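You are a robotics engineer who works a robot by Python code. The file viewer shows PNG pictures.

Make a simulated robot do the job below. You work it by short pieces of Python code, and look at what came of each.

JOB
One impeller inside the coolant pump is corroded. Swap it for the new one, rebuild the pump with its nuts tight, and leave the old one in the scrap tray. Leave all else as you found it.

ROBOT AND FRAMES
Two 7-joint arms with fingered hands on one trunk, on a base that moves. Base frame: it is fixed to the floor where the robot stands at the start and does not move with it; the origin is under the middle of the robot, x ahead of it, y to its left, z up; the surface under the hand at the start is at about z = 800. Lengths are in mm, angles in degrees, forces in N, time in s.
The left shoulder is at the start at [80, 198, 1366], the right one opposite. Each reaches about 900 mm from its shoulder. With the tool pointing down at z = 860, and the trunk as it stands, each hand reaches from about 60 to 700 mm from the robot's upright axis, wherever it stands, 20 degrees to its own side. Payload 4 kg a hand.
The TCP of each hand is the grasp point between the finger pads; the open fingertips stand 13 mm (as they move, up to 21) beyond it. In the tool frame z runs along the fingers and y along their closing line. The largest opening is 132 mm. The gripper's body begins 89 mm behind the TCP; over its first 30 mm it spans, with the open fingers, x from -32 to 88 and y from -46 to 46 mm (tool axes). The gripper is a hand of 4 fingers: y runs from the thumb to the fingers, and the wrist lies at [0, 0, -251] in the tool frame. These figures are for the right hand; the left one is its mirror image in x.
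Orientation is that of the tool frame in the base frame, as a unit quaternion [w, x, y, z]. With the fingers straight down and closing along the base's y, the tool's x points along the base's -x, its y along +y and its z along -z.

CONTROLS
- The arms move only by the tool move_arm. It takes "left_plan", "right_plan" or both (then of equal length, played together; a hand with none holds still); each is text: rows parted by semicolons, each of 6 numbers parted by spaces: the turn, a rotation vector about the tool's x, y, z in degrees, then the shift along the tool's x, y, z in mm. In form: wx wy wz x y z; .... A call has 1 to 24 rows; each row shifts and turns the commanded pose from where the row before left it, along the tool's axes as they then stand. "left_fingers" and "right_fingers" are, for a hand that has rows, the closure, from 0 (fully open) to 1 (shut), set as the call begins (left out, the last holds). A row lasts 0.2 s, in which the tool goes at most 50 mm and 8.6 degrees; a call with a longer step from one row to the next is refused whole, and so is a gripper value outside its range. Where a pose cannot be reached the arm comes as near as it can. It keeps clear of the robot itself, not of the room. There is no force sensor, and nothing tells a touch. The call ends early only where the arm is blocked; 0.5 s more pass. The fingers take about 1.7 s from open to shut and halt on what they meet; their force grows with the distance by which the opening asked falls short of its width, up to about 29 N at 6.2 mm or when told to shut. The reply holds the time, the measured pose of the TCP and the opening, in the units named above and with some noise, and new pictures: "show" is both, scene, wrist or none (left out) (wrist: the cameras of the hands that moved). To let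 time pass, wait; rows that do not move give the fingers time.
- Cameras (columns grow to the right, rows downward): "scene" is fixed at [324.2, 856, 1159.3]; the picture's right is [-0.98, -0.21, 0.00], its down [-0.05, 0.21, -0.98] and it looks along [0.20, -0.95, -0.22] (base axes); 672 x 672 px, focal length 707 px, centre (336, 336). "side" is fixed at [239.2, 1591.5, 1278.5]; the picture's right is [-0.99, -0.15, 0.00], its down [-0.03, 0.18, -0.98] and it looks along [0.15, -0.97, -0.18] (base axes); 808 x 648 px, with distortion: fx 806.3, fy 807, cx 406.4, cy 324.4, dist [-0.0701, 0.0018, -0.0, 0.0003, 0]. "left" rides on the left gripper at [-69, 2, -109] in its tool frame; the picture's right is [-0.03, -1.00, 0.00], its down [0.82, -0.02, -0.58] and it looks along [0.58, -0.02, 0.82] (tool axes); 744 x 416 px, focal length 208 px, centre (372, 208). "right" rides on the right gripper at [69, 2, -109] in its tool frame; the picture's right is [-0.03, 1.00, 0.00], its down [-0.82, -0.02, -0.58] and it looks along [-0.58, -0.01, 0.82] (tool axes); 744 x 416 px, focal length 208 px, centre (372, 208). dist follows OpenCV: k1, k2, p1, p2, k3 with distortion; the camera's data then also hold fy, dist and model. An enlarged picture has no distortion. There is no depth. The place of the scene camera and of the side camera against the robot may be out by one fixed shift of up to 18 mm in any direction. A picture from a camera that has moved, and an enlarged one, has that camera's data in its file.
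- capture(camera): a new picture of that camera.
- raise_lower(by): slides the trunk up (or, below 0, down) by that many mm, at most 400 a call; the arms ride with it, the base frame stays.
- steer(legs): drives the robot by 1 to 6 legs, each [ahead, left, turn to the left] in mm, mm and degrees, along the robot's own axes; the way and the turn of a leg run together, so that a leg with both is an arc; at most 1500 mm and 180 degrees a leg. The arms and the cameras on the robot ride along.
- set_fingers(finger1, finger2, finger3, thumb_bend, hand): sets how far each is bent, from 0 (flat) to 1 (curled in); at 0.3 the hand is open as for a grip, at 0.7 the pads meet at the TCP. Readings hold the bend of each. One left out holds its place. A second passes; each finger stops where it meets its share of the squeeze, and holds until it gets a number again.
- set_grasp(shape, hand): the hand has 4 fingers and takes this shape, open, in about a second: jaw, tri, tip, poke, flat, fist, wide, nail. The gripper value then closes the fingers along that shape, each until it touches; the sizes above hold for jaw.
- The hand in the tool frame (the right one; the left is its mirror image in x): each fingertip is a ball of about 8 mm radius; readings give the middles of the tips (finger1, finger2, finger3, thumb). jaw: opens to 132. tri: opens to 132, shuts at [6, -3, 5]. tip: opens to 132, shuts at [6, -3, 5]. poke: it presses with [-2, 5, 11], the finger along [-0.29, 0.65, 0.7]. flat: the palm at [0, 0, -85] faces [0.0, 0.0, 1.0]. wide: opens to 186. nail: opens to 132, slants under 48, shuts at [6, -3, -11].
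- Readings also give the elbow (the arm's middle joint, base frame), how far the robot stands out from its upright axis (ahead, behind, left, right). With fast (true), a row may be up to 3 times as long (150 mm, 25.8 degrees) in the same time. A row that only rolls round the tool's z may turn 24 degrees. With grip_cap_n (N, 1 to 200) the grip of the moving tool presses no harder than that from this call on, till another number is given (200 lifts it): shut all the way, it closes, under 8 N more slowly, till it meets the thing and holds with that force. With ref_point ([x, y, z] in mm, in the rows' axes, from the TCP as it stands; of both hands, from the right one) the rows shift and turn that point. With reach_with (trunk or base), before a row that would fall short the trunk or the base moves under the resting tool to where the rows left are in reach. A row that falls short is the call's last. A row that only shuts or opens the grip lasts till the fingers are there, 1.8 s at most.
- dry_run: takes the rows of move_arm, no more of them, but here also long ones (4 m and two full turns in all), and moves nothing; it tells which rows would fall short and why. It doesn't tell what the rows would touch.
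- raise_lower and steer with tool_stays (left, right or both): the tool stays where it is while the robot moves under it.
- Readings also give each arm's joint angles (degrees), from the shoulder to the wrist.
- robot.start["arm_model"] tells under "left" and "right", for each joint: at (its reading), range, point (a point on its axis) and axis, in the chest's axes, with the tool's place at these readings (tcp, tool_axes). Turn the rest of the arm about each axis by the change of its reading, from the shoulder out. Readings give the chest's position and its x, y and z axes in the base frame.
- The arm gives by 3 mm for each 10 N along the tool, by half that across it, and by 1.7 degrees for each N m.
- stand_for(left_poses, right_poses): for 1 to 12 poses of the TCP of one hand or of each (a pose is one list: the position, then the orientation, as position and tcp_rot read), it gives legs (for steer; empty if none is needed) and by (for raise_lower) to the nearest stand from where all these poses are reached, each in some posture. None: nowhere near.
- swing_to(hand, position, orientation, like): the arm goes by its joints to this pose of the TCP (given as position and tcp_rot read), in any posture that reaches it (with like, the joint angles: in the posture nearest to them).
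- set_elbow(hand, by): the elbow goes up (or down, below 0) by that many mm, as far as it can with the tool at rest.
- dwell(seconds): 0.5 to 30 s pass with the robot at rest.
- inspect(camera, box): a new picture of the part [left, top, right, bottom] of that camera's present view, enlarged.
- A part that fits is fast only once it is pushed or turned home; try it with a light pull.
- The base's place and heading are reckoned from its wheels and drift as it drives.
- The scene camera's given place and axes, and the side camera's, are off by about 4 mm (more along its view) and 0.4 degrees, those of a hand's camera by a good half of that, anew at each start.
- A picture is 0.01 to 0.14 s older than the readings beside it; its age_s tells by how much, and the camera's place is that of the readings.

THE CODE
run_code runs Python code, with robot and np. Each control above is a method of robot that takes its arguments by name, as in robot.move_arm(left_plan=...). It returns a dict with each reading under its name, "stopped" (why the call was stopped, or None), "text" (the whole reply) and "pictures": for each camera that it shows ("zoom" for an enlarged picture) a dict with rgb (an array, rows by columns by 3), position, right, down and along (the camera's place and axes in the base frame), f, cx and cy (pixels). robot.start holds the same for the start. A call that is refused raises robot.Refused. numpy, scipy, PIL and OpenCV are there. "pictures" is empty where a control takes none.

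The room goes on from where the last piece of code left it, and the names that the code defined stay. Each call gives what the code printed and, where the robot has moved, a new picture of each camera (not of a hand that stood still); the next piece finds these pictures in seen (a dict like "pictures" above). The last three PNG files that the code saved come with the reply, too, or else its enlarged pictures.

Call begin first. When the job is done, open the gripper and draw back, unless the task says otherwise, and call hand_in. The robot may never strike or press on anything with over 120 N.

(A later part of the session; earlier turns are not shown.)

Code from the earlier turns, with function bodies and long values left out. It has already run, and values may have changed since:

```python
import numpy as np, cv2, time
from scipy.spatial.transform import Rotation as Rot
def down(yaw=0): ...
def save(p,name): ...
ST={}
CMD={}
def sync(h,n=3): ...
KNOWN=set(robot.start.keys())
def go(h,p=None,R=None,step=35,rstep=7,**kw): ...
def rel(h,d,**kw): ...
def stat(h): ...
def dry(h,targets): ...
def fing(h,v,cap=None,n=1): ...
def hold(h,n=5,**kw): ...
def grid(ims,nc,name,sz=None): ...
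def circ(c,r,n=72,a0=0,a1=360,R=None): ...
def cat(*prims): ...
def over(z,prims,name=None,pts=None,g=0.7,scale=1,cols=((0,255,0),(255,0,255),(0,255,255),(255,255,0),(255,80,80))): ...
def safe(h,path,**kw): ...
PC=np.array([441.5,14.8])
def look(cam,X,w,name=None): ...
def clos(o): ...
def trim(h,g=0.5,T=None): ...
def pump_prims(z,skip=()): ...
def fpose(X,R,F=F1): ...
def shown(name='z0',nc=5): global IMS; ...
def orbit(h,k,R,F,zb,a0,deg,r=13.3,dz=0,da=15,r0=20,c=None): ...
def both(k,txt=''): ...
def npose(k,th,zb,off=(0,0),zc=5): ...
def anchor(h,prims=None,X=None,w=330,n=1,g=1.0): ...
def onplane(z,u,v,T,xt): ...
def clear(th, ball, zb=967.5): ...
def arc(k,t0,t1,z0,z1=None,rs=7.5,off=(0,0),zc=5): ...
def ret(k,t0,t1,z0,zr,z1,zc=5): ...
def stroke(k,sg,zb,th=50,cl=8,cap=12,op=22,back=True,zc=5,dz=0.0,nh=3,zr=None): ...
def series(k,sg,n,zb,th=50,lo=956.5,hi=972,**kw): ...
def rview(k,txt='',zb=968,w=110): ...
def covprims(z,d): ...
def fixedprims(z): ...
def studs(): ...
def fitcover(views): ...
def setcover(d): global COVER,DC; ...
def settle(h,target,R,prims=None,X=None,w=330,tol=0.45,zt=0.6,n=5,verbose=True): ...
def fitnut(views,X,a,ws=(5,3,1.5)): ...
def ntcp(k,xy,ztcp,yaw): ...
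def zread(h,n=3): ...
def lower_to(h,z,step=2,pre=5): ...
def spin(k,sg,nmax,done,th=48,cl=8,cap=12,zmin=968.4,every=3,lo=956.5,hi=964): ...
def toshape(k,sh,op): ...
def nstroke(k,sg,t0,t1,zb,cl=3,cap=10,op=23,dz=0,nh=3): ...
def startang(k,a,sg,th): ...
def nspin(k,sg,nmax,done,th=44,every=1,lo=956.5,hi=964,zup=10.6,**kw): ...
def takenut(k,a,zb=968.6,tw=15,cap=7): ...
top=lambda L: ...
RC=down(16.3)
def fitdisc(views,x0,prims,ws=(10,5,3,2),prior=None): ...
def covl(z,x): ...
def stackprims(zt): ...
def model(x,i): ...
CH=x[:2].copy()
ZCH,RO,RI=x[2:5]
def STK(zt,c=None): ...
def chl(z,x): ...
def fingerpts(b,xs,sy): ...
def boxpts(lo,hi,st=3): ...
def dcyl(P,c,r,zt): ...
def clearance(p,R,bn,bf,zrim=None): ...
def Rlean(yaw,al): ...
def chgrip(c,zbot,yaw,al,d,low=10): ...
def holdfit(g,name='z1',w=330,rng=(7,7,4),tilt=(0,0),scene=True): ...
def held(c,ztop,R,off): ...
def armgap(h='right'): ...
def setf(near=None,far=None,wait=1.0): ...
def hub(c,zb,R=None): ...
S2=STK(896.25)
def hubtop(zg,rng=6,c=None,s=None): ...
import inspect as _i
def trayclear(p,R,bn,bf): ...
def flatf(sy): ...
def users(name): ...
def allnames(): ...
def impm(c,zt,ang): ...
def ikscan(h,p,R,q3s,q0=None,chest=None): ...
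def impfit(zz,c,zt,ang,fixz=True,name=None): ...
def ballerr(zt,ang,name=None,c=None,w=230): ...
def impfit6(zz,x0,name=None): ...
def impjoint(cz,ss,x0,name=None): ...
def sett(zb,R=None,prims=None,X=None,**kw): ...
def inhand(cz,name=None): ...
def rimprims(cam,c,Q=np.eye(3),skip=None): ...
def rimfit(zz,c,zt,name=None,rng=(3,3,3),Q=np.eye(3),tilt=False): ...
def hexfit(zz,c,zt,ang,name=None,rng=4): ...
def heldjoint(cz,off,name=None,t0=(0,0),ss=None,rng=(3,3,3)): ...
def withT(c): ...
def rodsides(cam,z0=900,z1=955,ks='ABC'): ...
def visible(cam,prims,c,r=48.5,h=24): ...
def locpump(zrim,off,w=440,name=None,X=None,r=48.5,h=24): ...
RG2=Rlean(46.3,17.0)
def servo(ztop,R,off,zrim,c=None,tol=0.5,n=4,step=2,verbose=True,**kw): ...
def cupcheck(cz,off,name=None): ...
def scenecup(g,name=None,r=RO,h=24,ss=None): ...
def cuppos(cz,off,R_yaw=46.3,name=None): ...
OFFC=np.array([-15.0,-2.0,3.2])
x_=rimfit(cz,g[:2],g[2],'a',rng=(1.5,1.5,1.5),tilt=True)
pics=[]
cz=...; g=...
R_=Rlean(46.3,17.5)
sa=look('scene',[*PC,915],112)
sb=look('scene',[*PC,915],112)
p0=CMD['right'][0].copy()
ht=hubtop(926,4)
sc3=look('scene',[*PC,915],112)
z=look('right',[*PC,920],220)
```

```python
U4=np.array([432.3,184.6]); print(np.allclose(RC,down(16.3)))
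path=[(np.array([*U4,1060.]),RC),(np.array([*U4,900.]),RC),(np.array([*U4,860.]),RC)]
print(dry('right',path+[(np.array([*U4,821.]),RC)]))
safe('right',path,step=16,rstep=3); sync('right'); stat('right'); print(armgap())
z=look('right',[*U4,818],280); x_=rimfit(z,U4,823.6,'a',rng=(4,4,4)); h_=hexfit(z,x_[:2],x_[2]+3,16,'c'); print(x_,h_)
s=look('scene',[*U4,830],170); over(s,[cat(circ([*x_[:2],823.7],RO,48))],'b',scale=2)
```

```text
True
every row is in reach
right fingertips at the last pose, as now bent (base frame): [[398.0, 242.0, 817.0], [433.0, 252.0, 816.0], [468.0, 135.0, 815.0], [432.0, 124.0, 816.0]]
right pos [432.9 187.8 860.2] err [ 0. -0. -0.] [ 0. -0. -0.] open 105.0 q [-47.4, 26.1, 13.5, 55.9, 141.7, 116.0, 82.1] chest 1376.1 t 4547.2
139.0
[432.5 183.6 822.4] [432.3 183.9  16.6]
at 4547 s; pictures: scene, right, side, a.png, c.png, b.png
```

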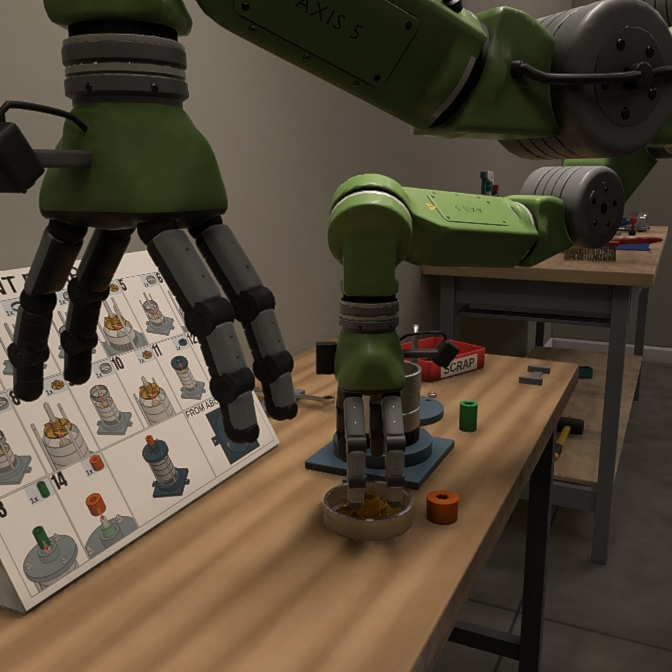

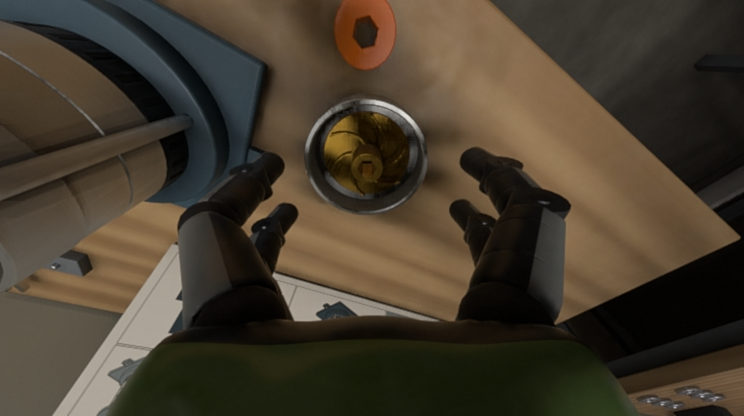

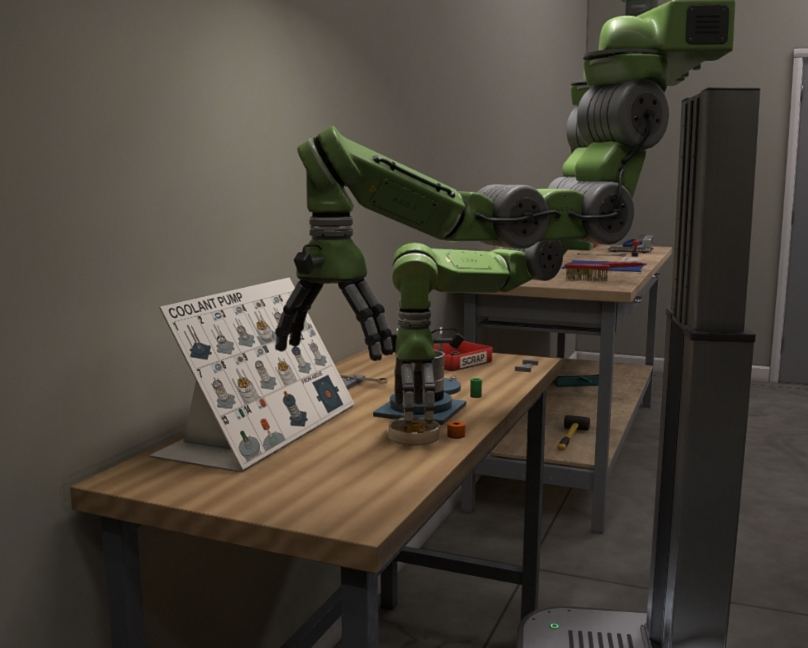

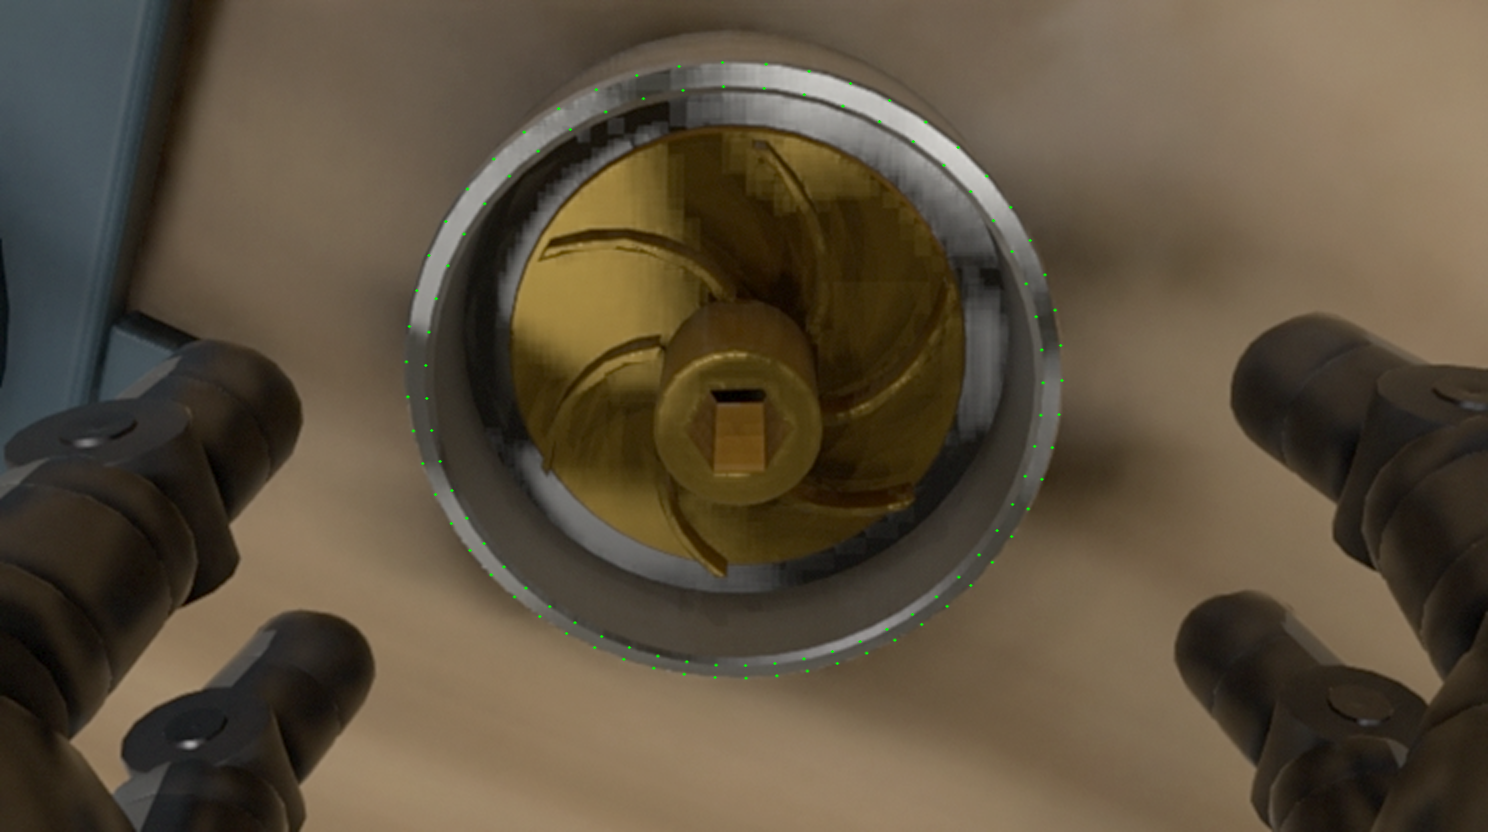

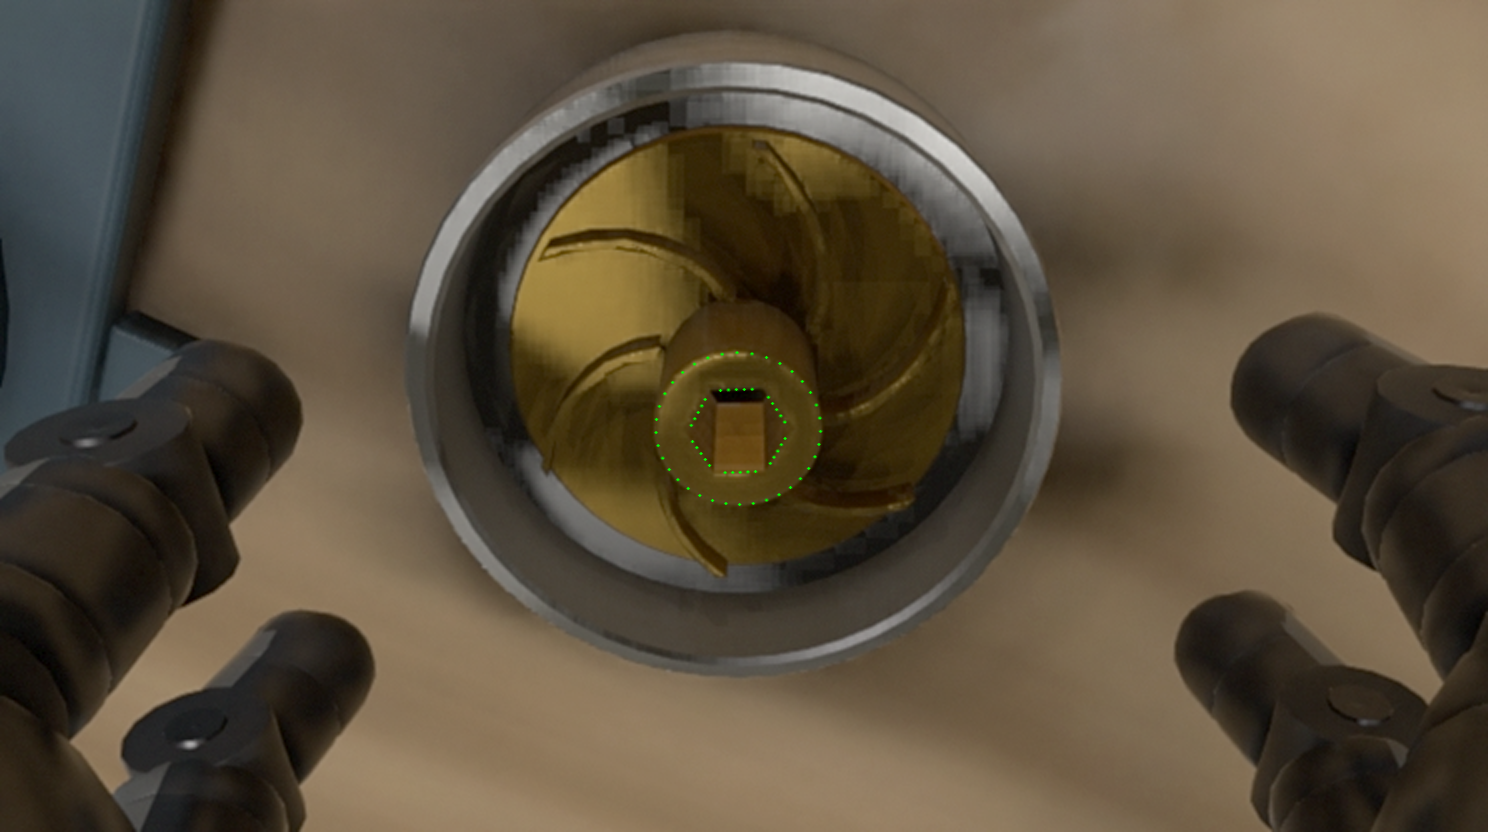

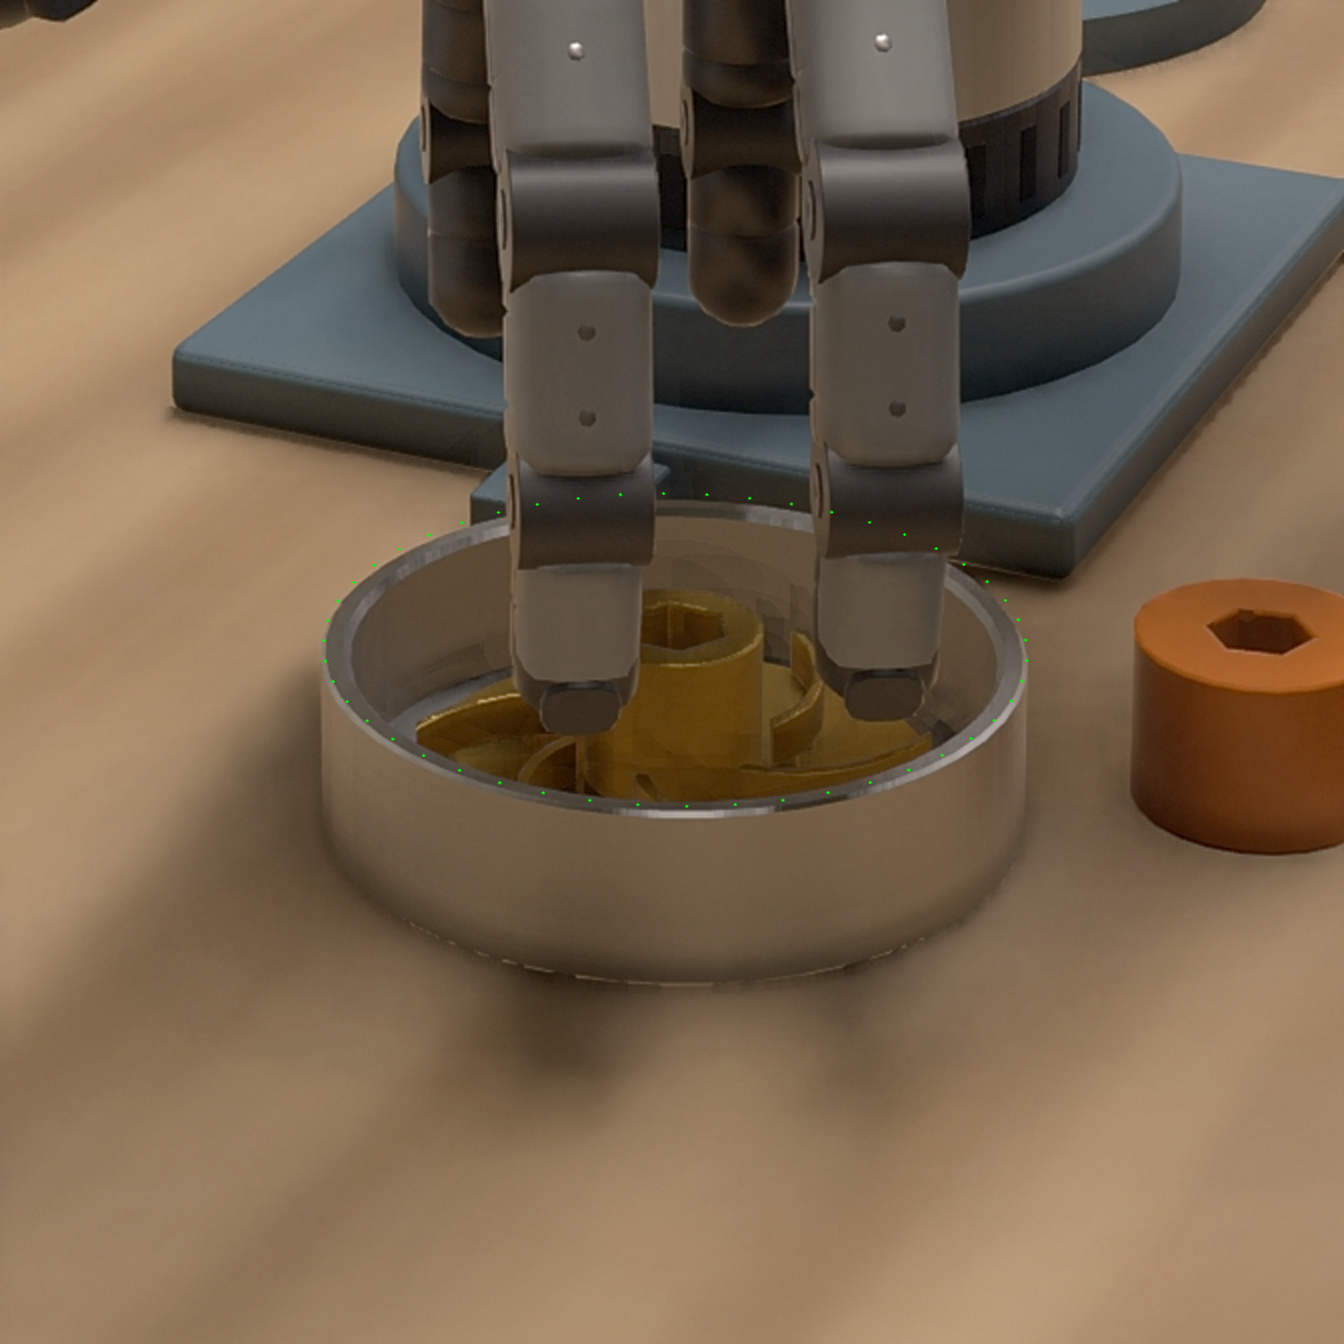

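```python
U4=x_[:2].copy(); zr=x_[2]
go('right',np.array([*U4,836.]),RC,step=5); sync('right')
z=look('right',[*U4,818],340); x_=rimfit(z,U4,zr,'a',rng=(3,3,3)); p,R=z['T']; print(x_,p)
go('right',CMD['right'][0]+(x_-[0,0,2.0]-p),RC,step=3); sync('right')
z=look('right',[*U4,818],380); x_=rimfit(z,x_[:2],x_[2],'a',rng=(3,3,3)); p,R=z['T']; print(x_,p,R.T@(x_-p),armgap())
if np.linalg.norm((x_-p)[:2])>1.2: rel('right',np.r_[(x_-p)[:2]*0.9,0],step=1.5)
fing('right',1.0,cap=7,n=3); hold('right',3); fing('right',1.0,cap=16,n=3); print(ST['right_fingertips'])
rel('right',[0,0,8],step=2); rel('right',[0,0,40],step=6); robot.dwell(seconds=0.5); sync('right')
z=look('right',[*U4,866],340); p,R=z['T']; x_=rimfit(z,p[:2],p[2]+2.3,'a',rng=(3,3,3),tilt=True); OFF4=R.T@(x_[:3]-p); print(x_,OFF4,ST['right_fingertips'],hexfit(z,x_[:2],x_[2]+3,16))
s=look('scene',[*U4,860],170); over(s,[cat(circ(x_[:3],RO,48),circ(x_[:3]-[0,0,24],RO,48))],'b',scale=2)
```

```text
[433.2 185.3 822.3] [433.8 183.2 837.4]
[433.  184.2 822.2] [431.3 185.8 819.4] [-1.2 -2.  -2.8] 123.0
[[18.3, 48.3, 4.7], [-17.6, 47.8, 4.8], [-18.3, -48.2, 4.7], [19.3, -48.2, 4.3]]
[433.1 183.2 870.6   0.1   0.1] [-0.4  0.1 -2.3] [[18.3, 48.3, 4.7], [-17.6, 47.8, 4.8], [-18.3, -48.2, 4.7], [19.3, -48.2, 4.3]] [432.7 183.5  14.5]
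at 4563 s; pictures: scene, right, side, a.png, b.png
```

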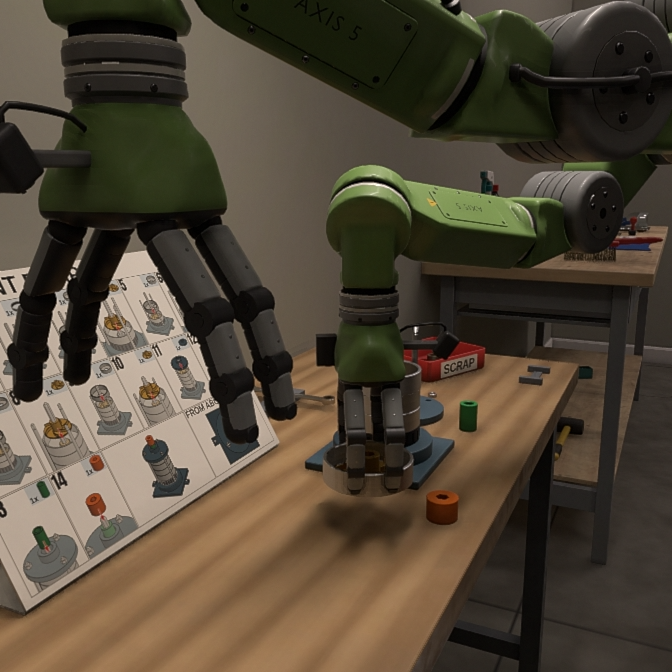

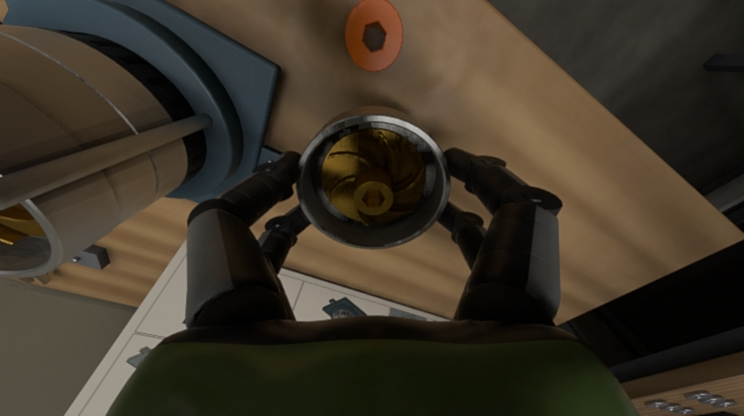

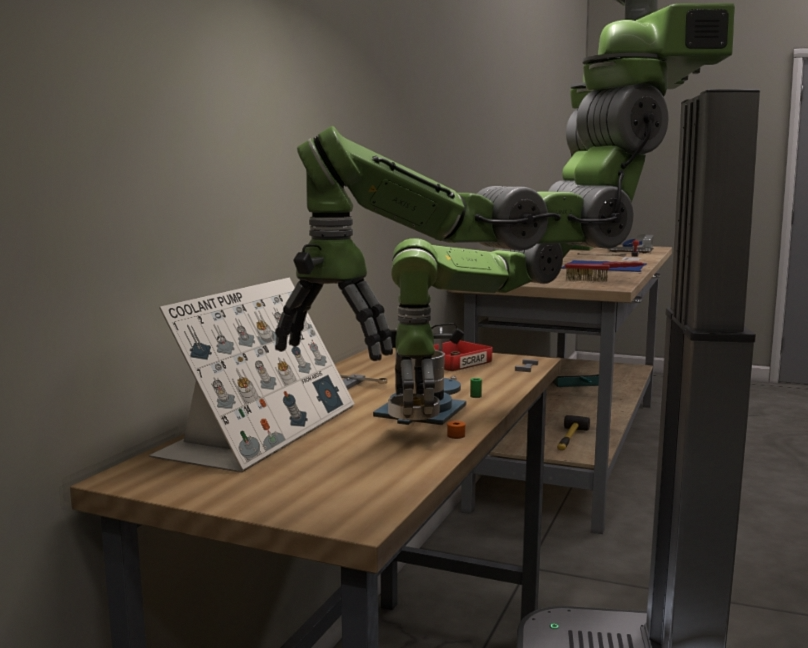

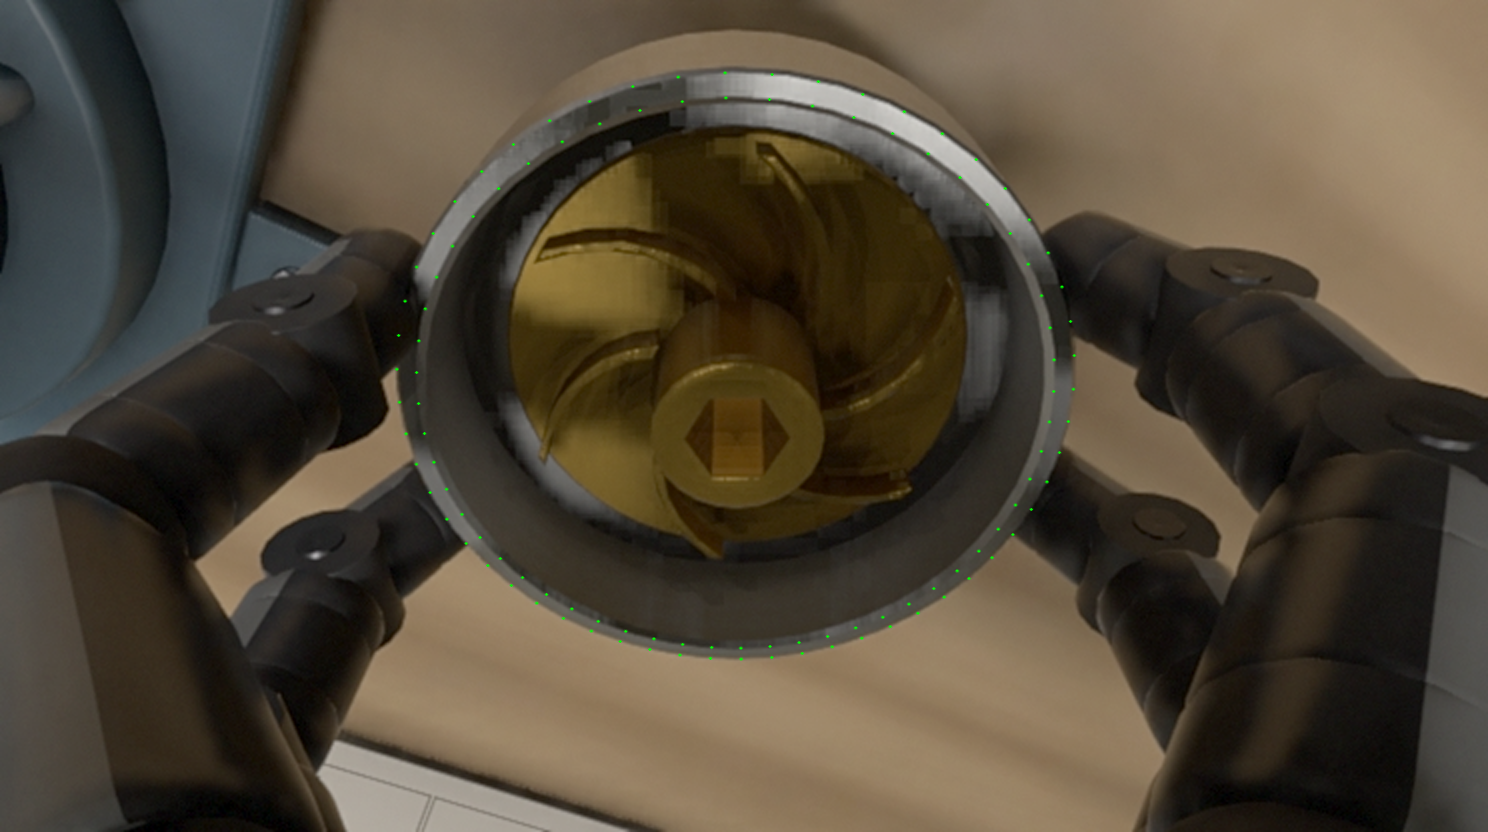

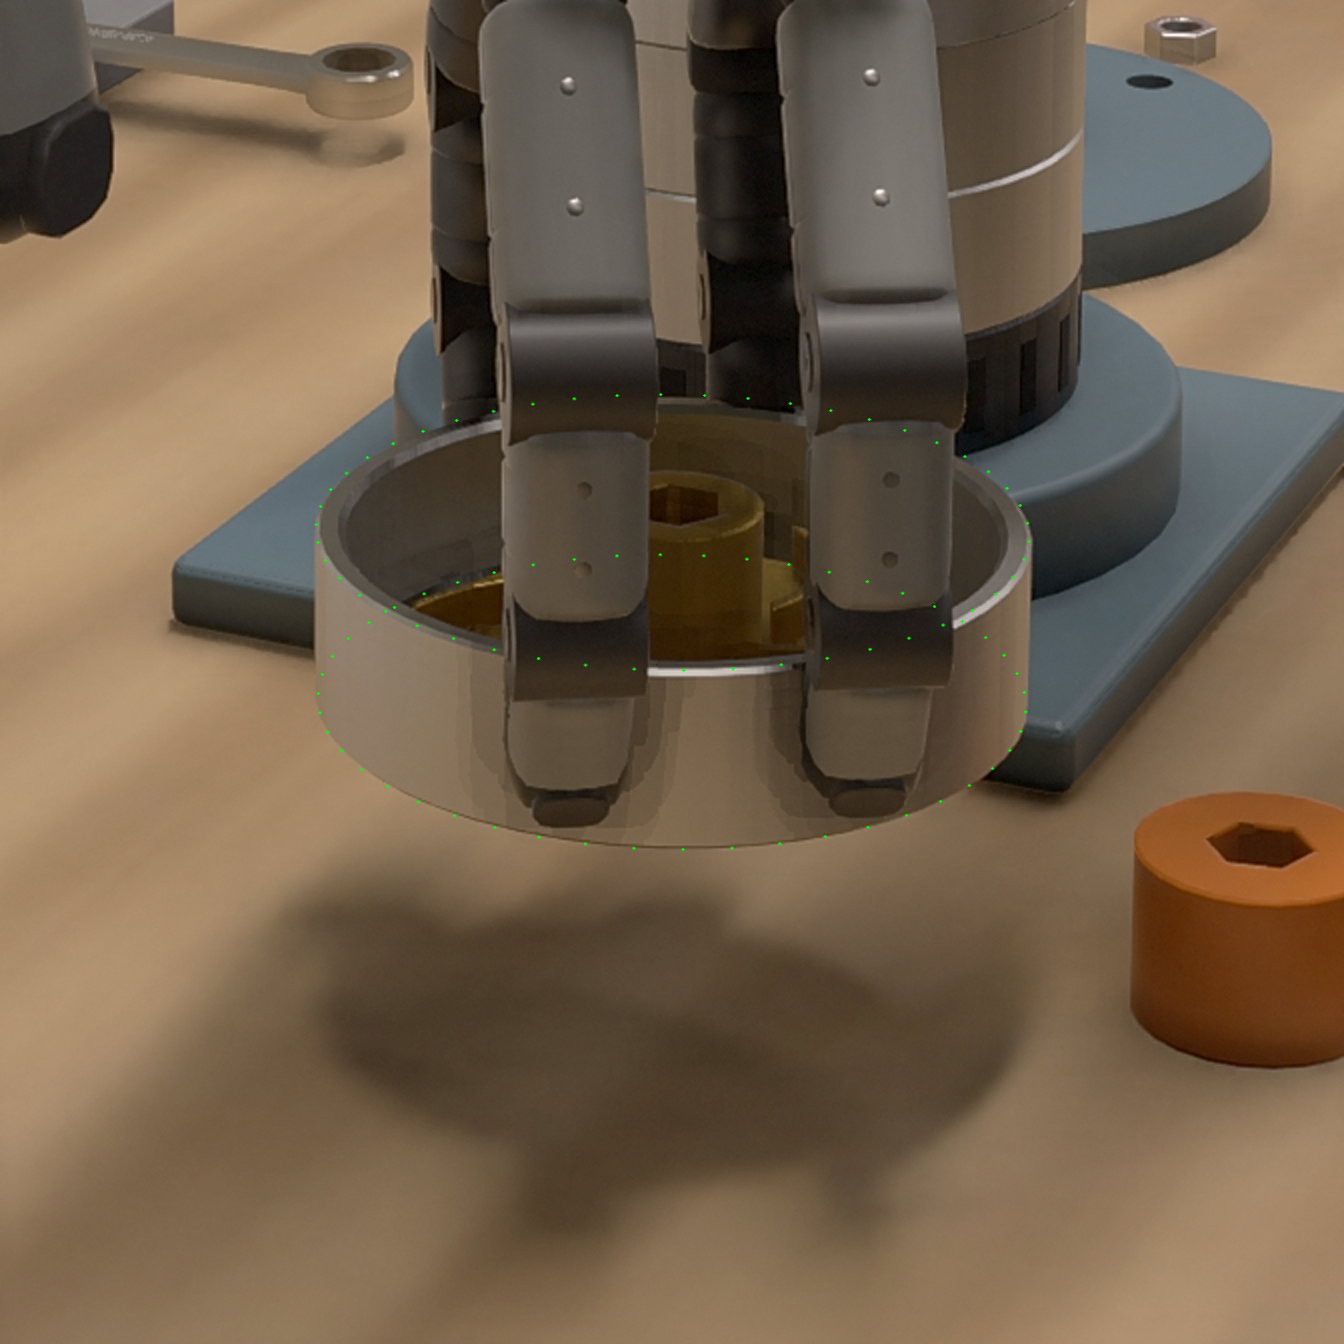

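```python
path=[held(U4,1058,RC,OFF4),held(PC,1058,RC,OFF4)]
print(dry('right',path+[held(PC,944,RC,OFF4)])); print(clearance(*held(PC,944.25,RC,OFF4),48,48),clearance(*held(PC,944.25,RC,OFF4),61,61))
safe('right',path,step=9,rstep=2); sync('right'); stat('right')
CH3c=CH+[-0.3,0.6]
cz=locpump(920.25,OFF4,name='c',w=520); p,R=cz['T']; print(p-CMD['right'][0]); g=p+R@OFF4; print(g,scenecup(g,'b')[:2],cupcheck(cz,OFF4,'a'))
```

```text
every row is in reach
right fingertips at the last pose, as now bent (base frame): [[411.0, 57.0, 936.0], [445.0, 68.0, 936.0], [473.0, -24.0, 936.0], [437.0, -35.0, 936.0]]
{'palm': [18.2, 59.0], 'box': [47.4, 78.2], 'cam': [72.0, 81.9], 'near': [24.2, 4.5], 'far': [23.9, 3.8]} {'palm': [18.2, 59.0], 'box': [47.4, 78.2], 'cam': [72.0, 81.9], 'near': [24.6, 5.7], 'far': [24.3, 5.0]}
right pos [ 443.7   14.7 1053.9] err [0.  0.1 0. ] [0. 0. 0.] open 79.3 q [-30.3, -12.9, 82.7, 48.1, 105.6, 164.2, 29.5] chest 1383.6 t 4573.4
[-0.2  3.7 -0.4]
[ 443.8   18.7 1055.8] (np.float64(-1.25), np.float64(2.3)) [-0.5  0.2 15.9]
at 4573 s; pictures: scene, right, side, c.png, b.png, a.png
```

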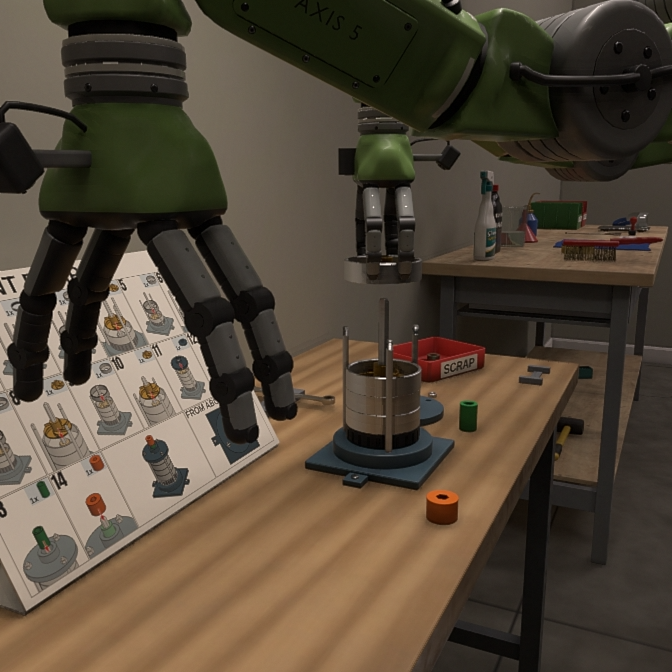

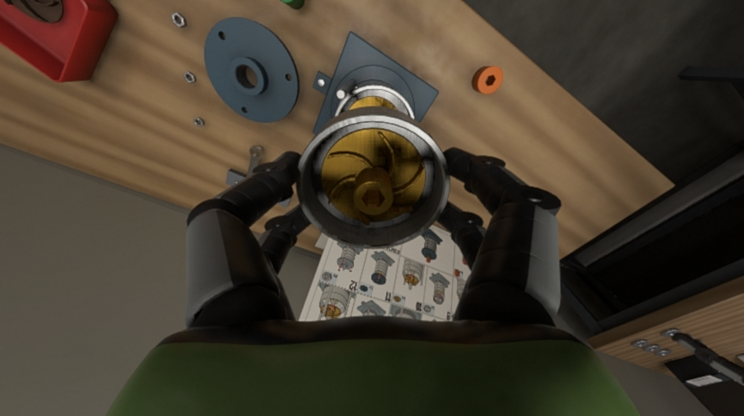

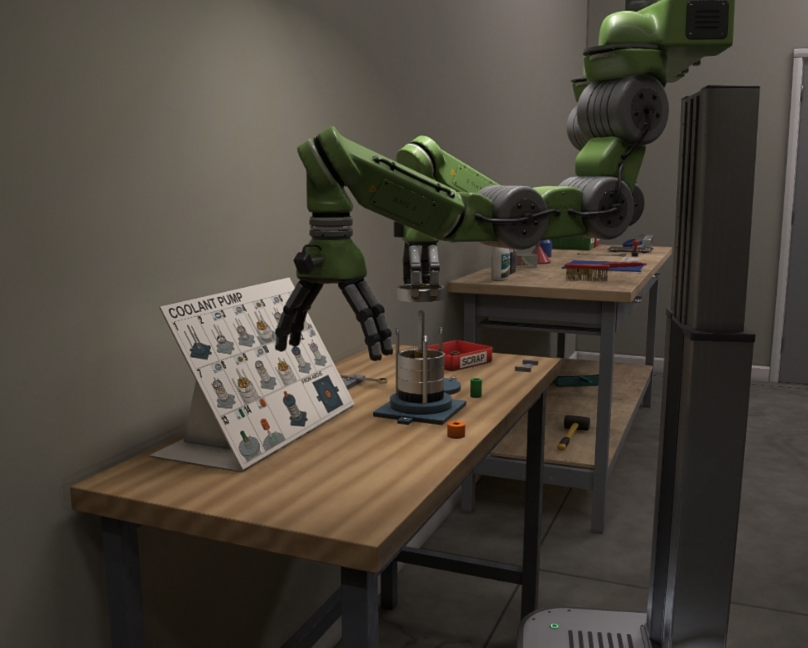

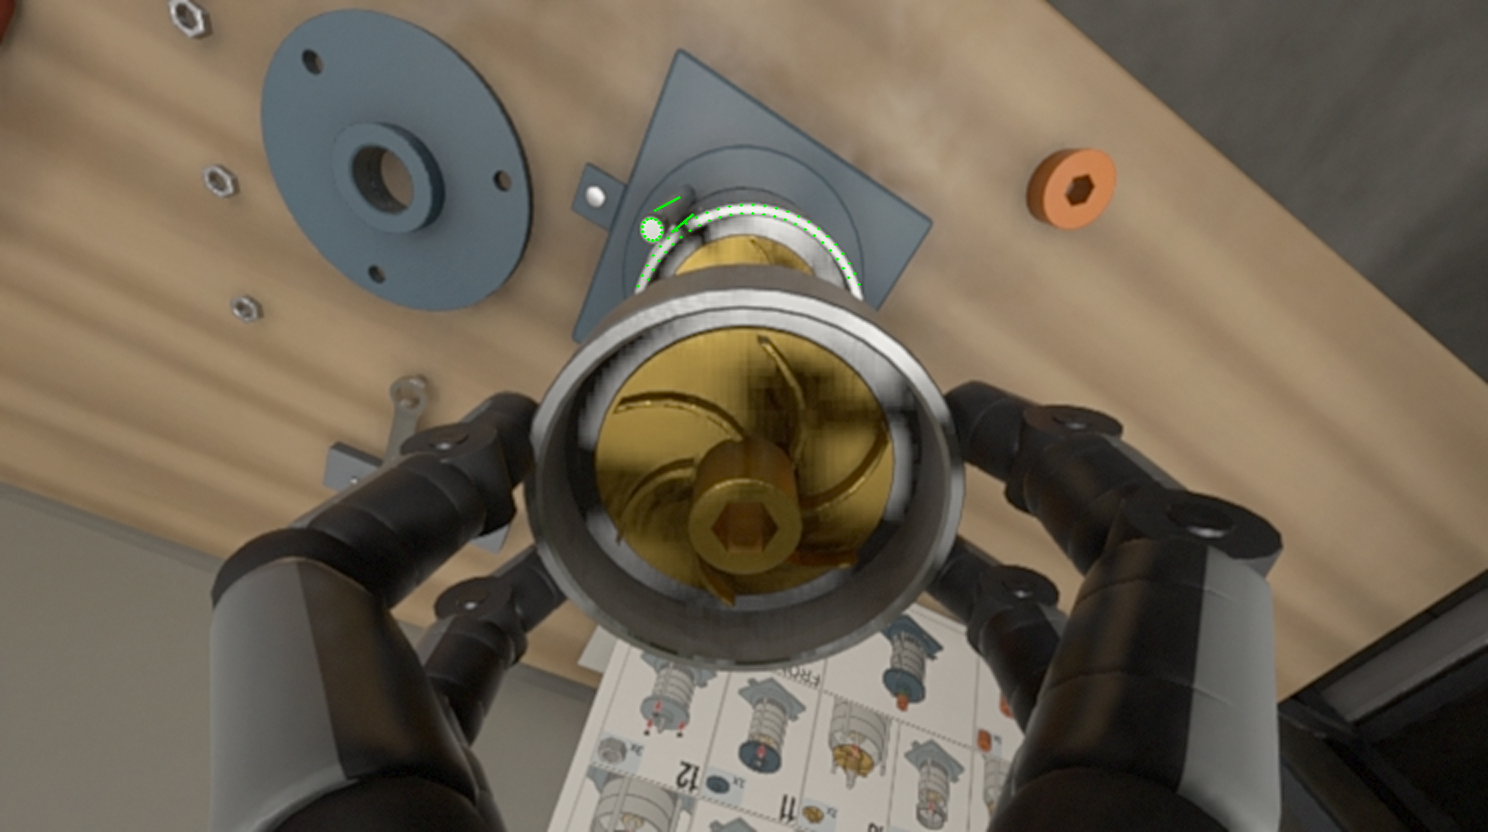

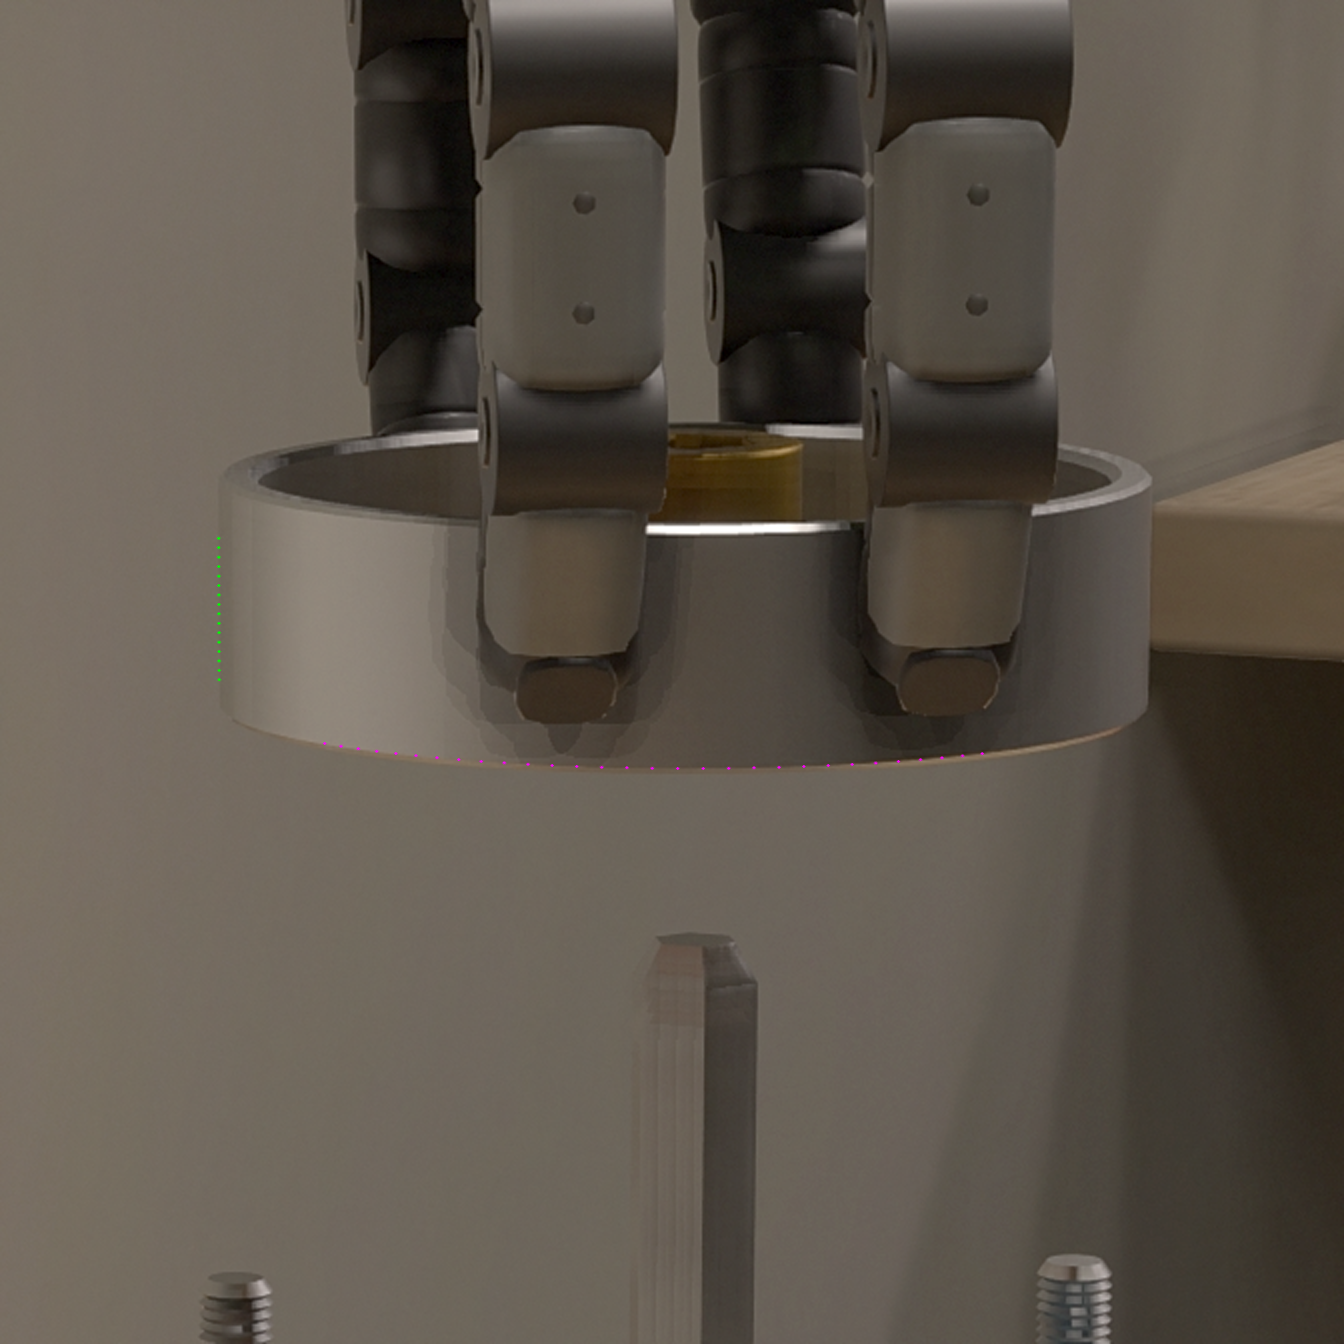

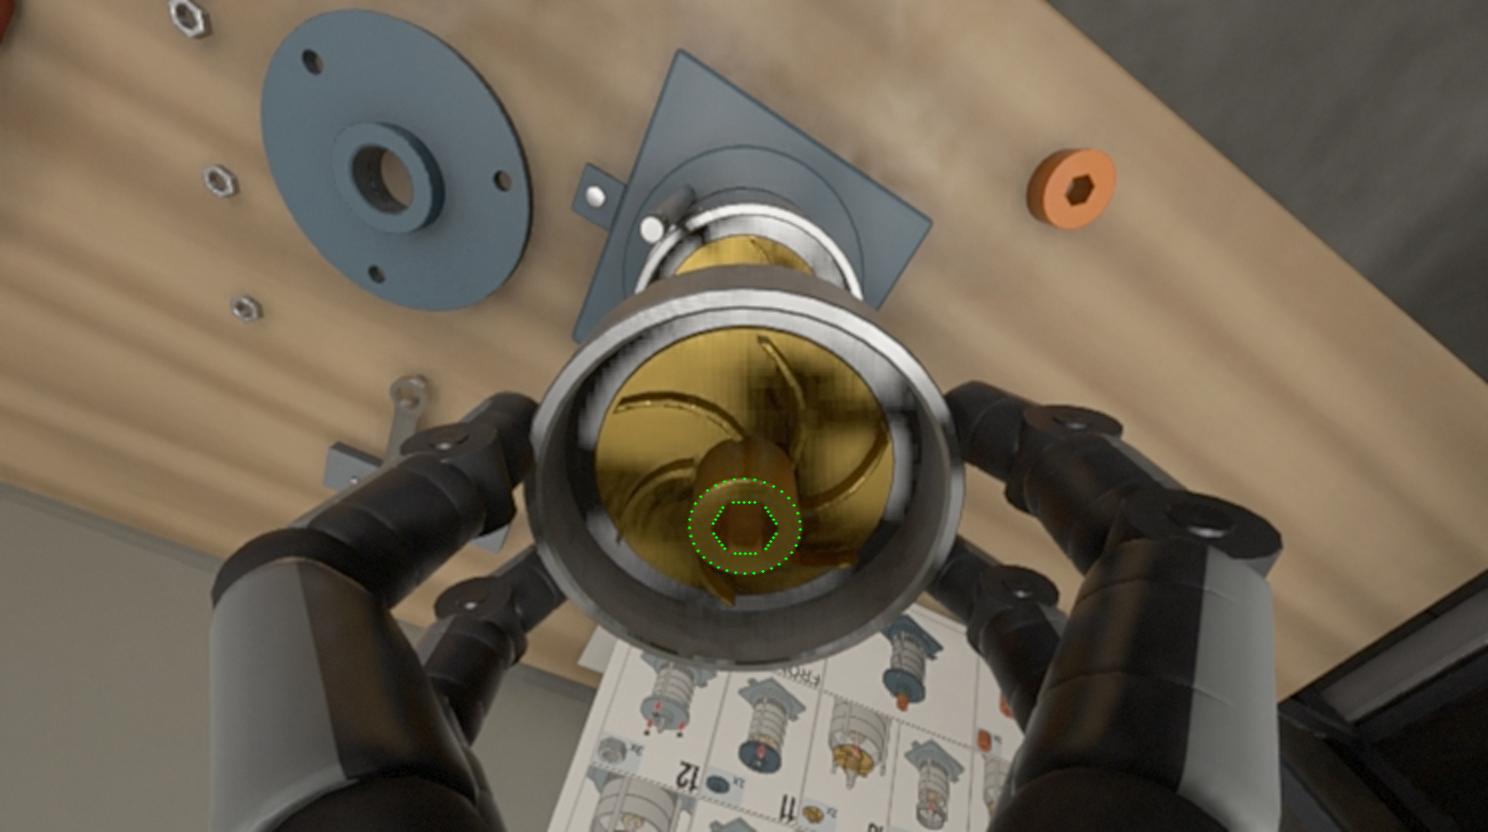

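```python
trim('right',0.8,cz['T']); go('right',*held(PC,1041,RC,OFF4),step=3); stat('right')
for i in range(2):
    cz=locpump(920.25,OFF4,name='c',w=520); p,R=cz['T']; g=p+R@OFF4; print(g,np.degrees(Rot.from_matrix(R@RC.T).as_rotvec()),scenecup(g,'b')[:2], zread('right',3)-p)
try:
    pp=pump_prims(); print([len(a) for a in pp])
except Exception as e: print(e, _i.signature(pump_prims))
print(type(S2),type(KNOWN), KNOWN if len(str(KNOWN))<800 else '')
```

```text
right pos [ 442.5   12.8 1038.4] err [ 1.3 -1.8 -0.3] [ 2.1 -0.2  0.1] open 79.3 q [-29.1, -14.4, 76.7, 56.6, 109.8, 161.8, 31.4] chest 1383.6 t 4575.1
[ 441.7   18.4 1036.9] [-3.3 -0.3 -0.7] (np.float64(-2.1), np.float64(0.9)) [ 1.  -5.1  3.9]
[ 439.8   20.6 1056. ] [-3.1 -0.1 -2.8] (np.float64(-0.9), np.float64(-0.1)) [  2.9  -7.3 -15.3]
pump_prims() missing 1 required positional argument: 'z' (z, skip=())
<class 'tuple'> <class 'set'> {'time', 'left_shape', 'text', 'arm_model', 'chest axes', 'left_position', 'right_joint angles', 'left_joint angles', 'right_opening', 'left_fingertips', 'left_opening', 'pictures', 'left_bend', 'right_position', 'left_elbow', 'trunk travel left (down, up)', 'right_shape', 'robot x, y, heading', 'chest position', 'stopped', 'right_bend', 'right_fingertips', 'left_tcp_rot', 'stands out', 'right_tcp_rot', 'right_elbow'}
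at 4578 s; pictures: scene, right, side, c.png, b.png
```

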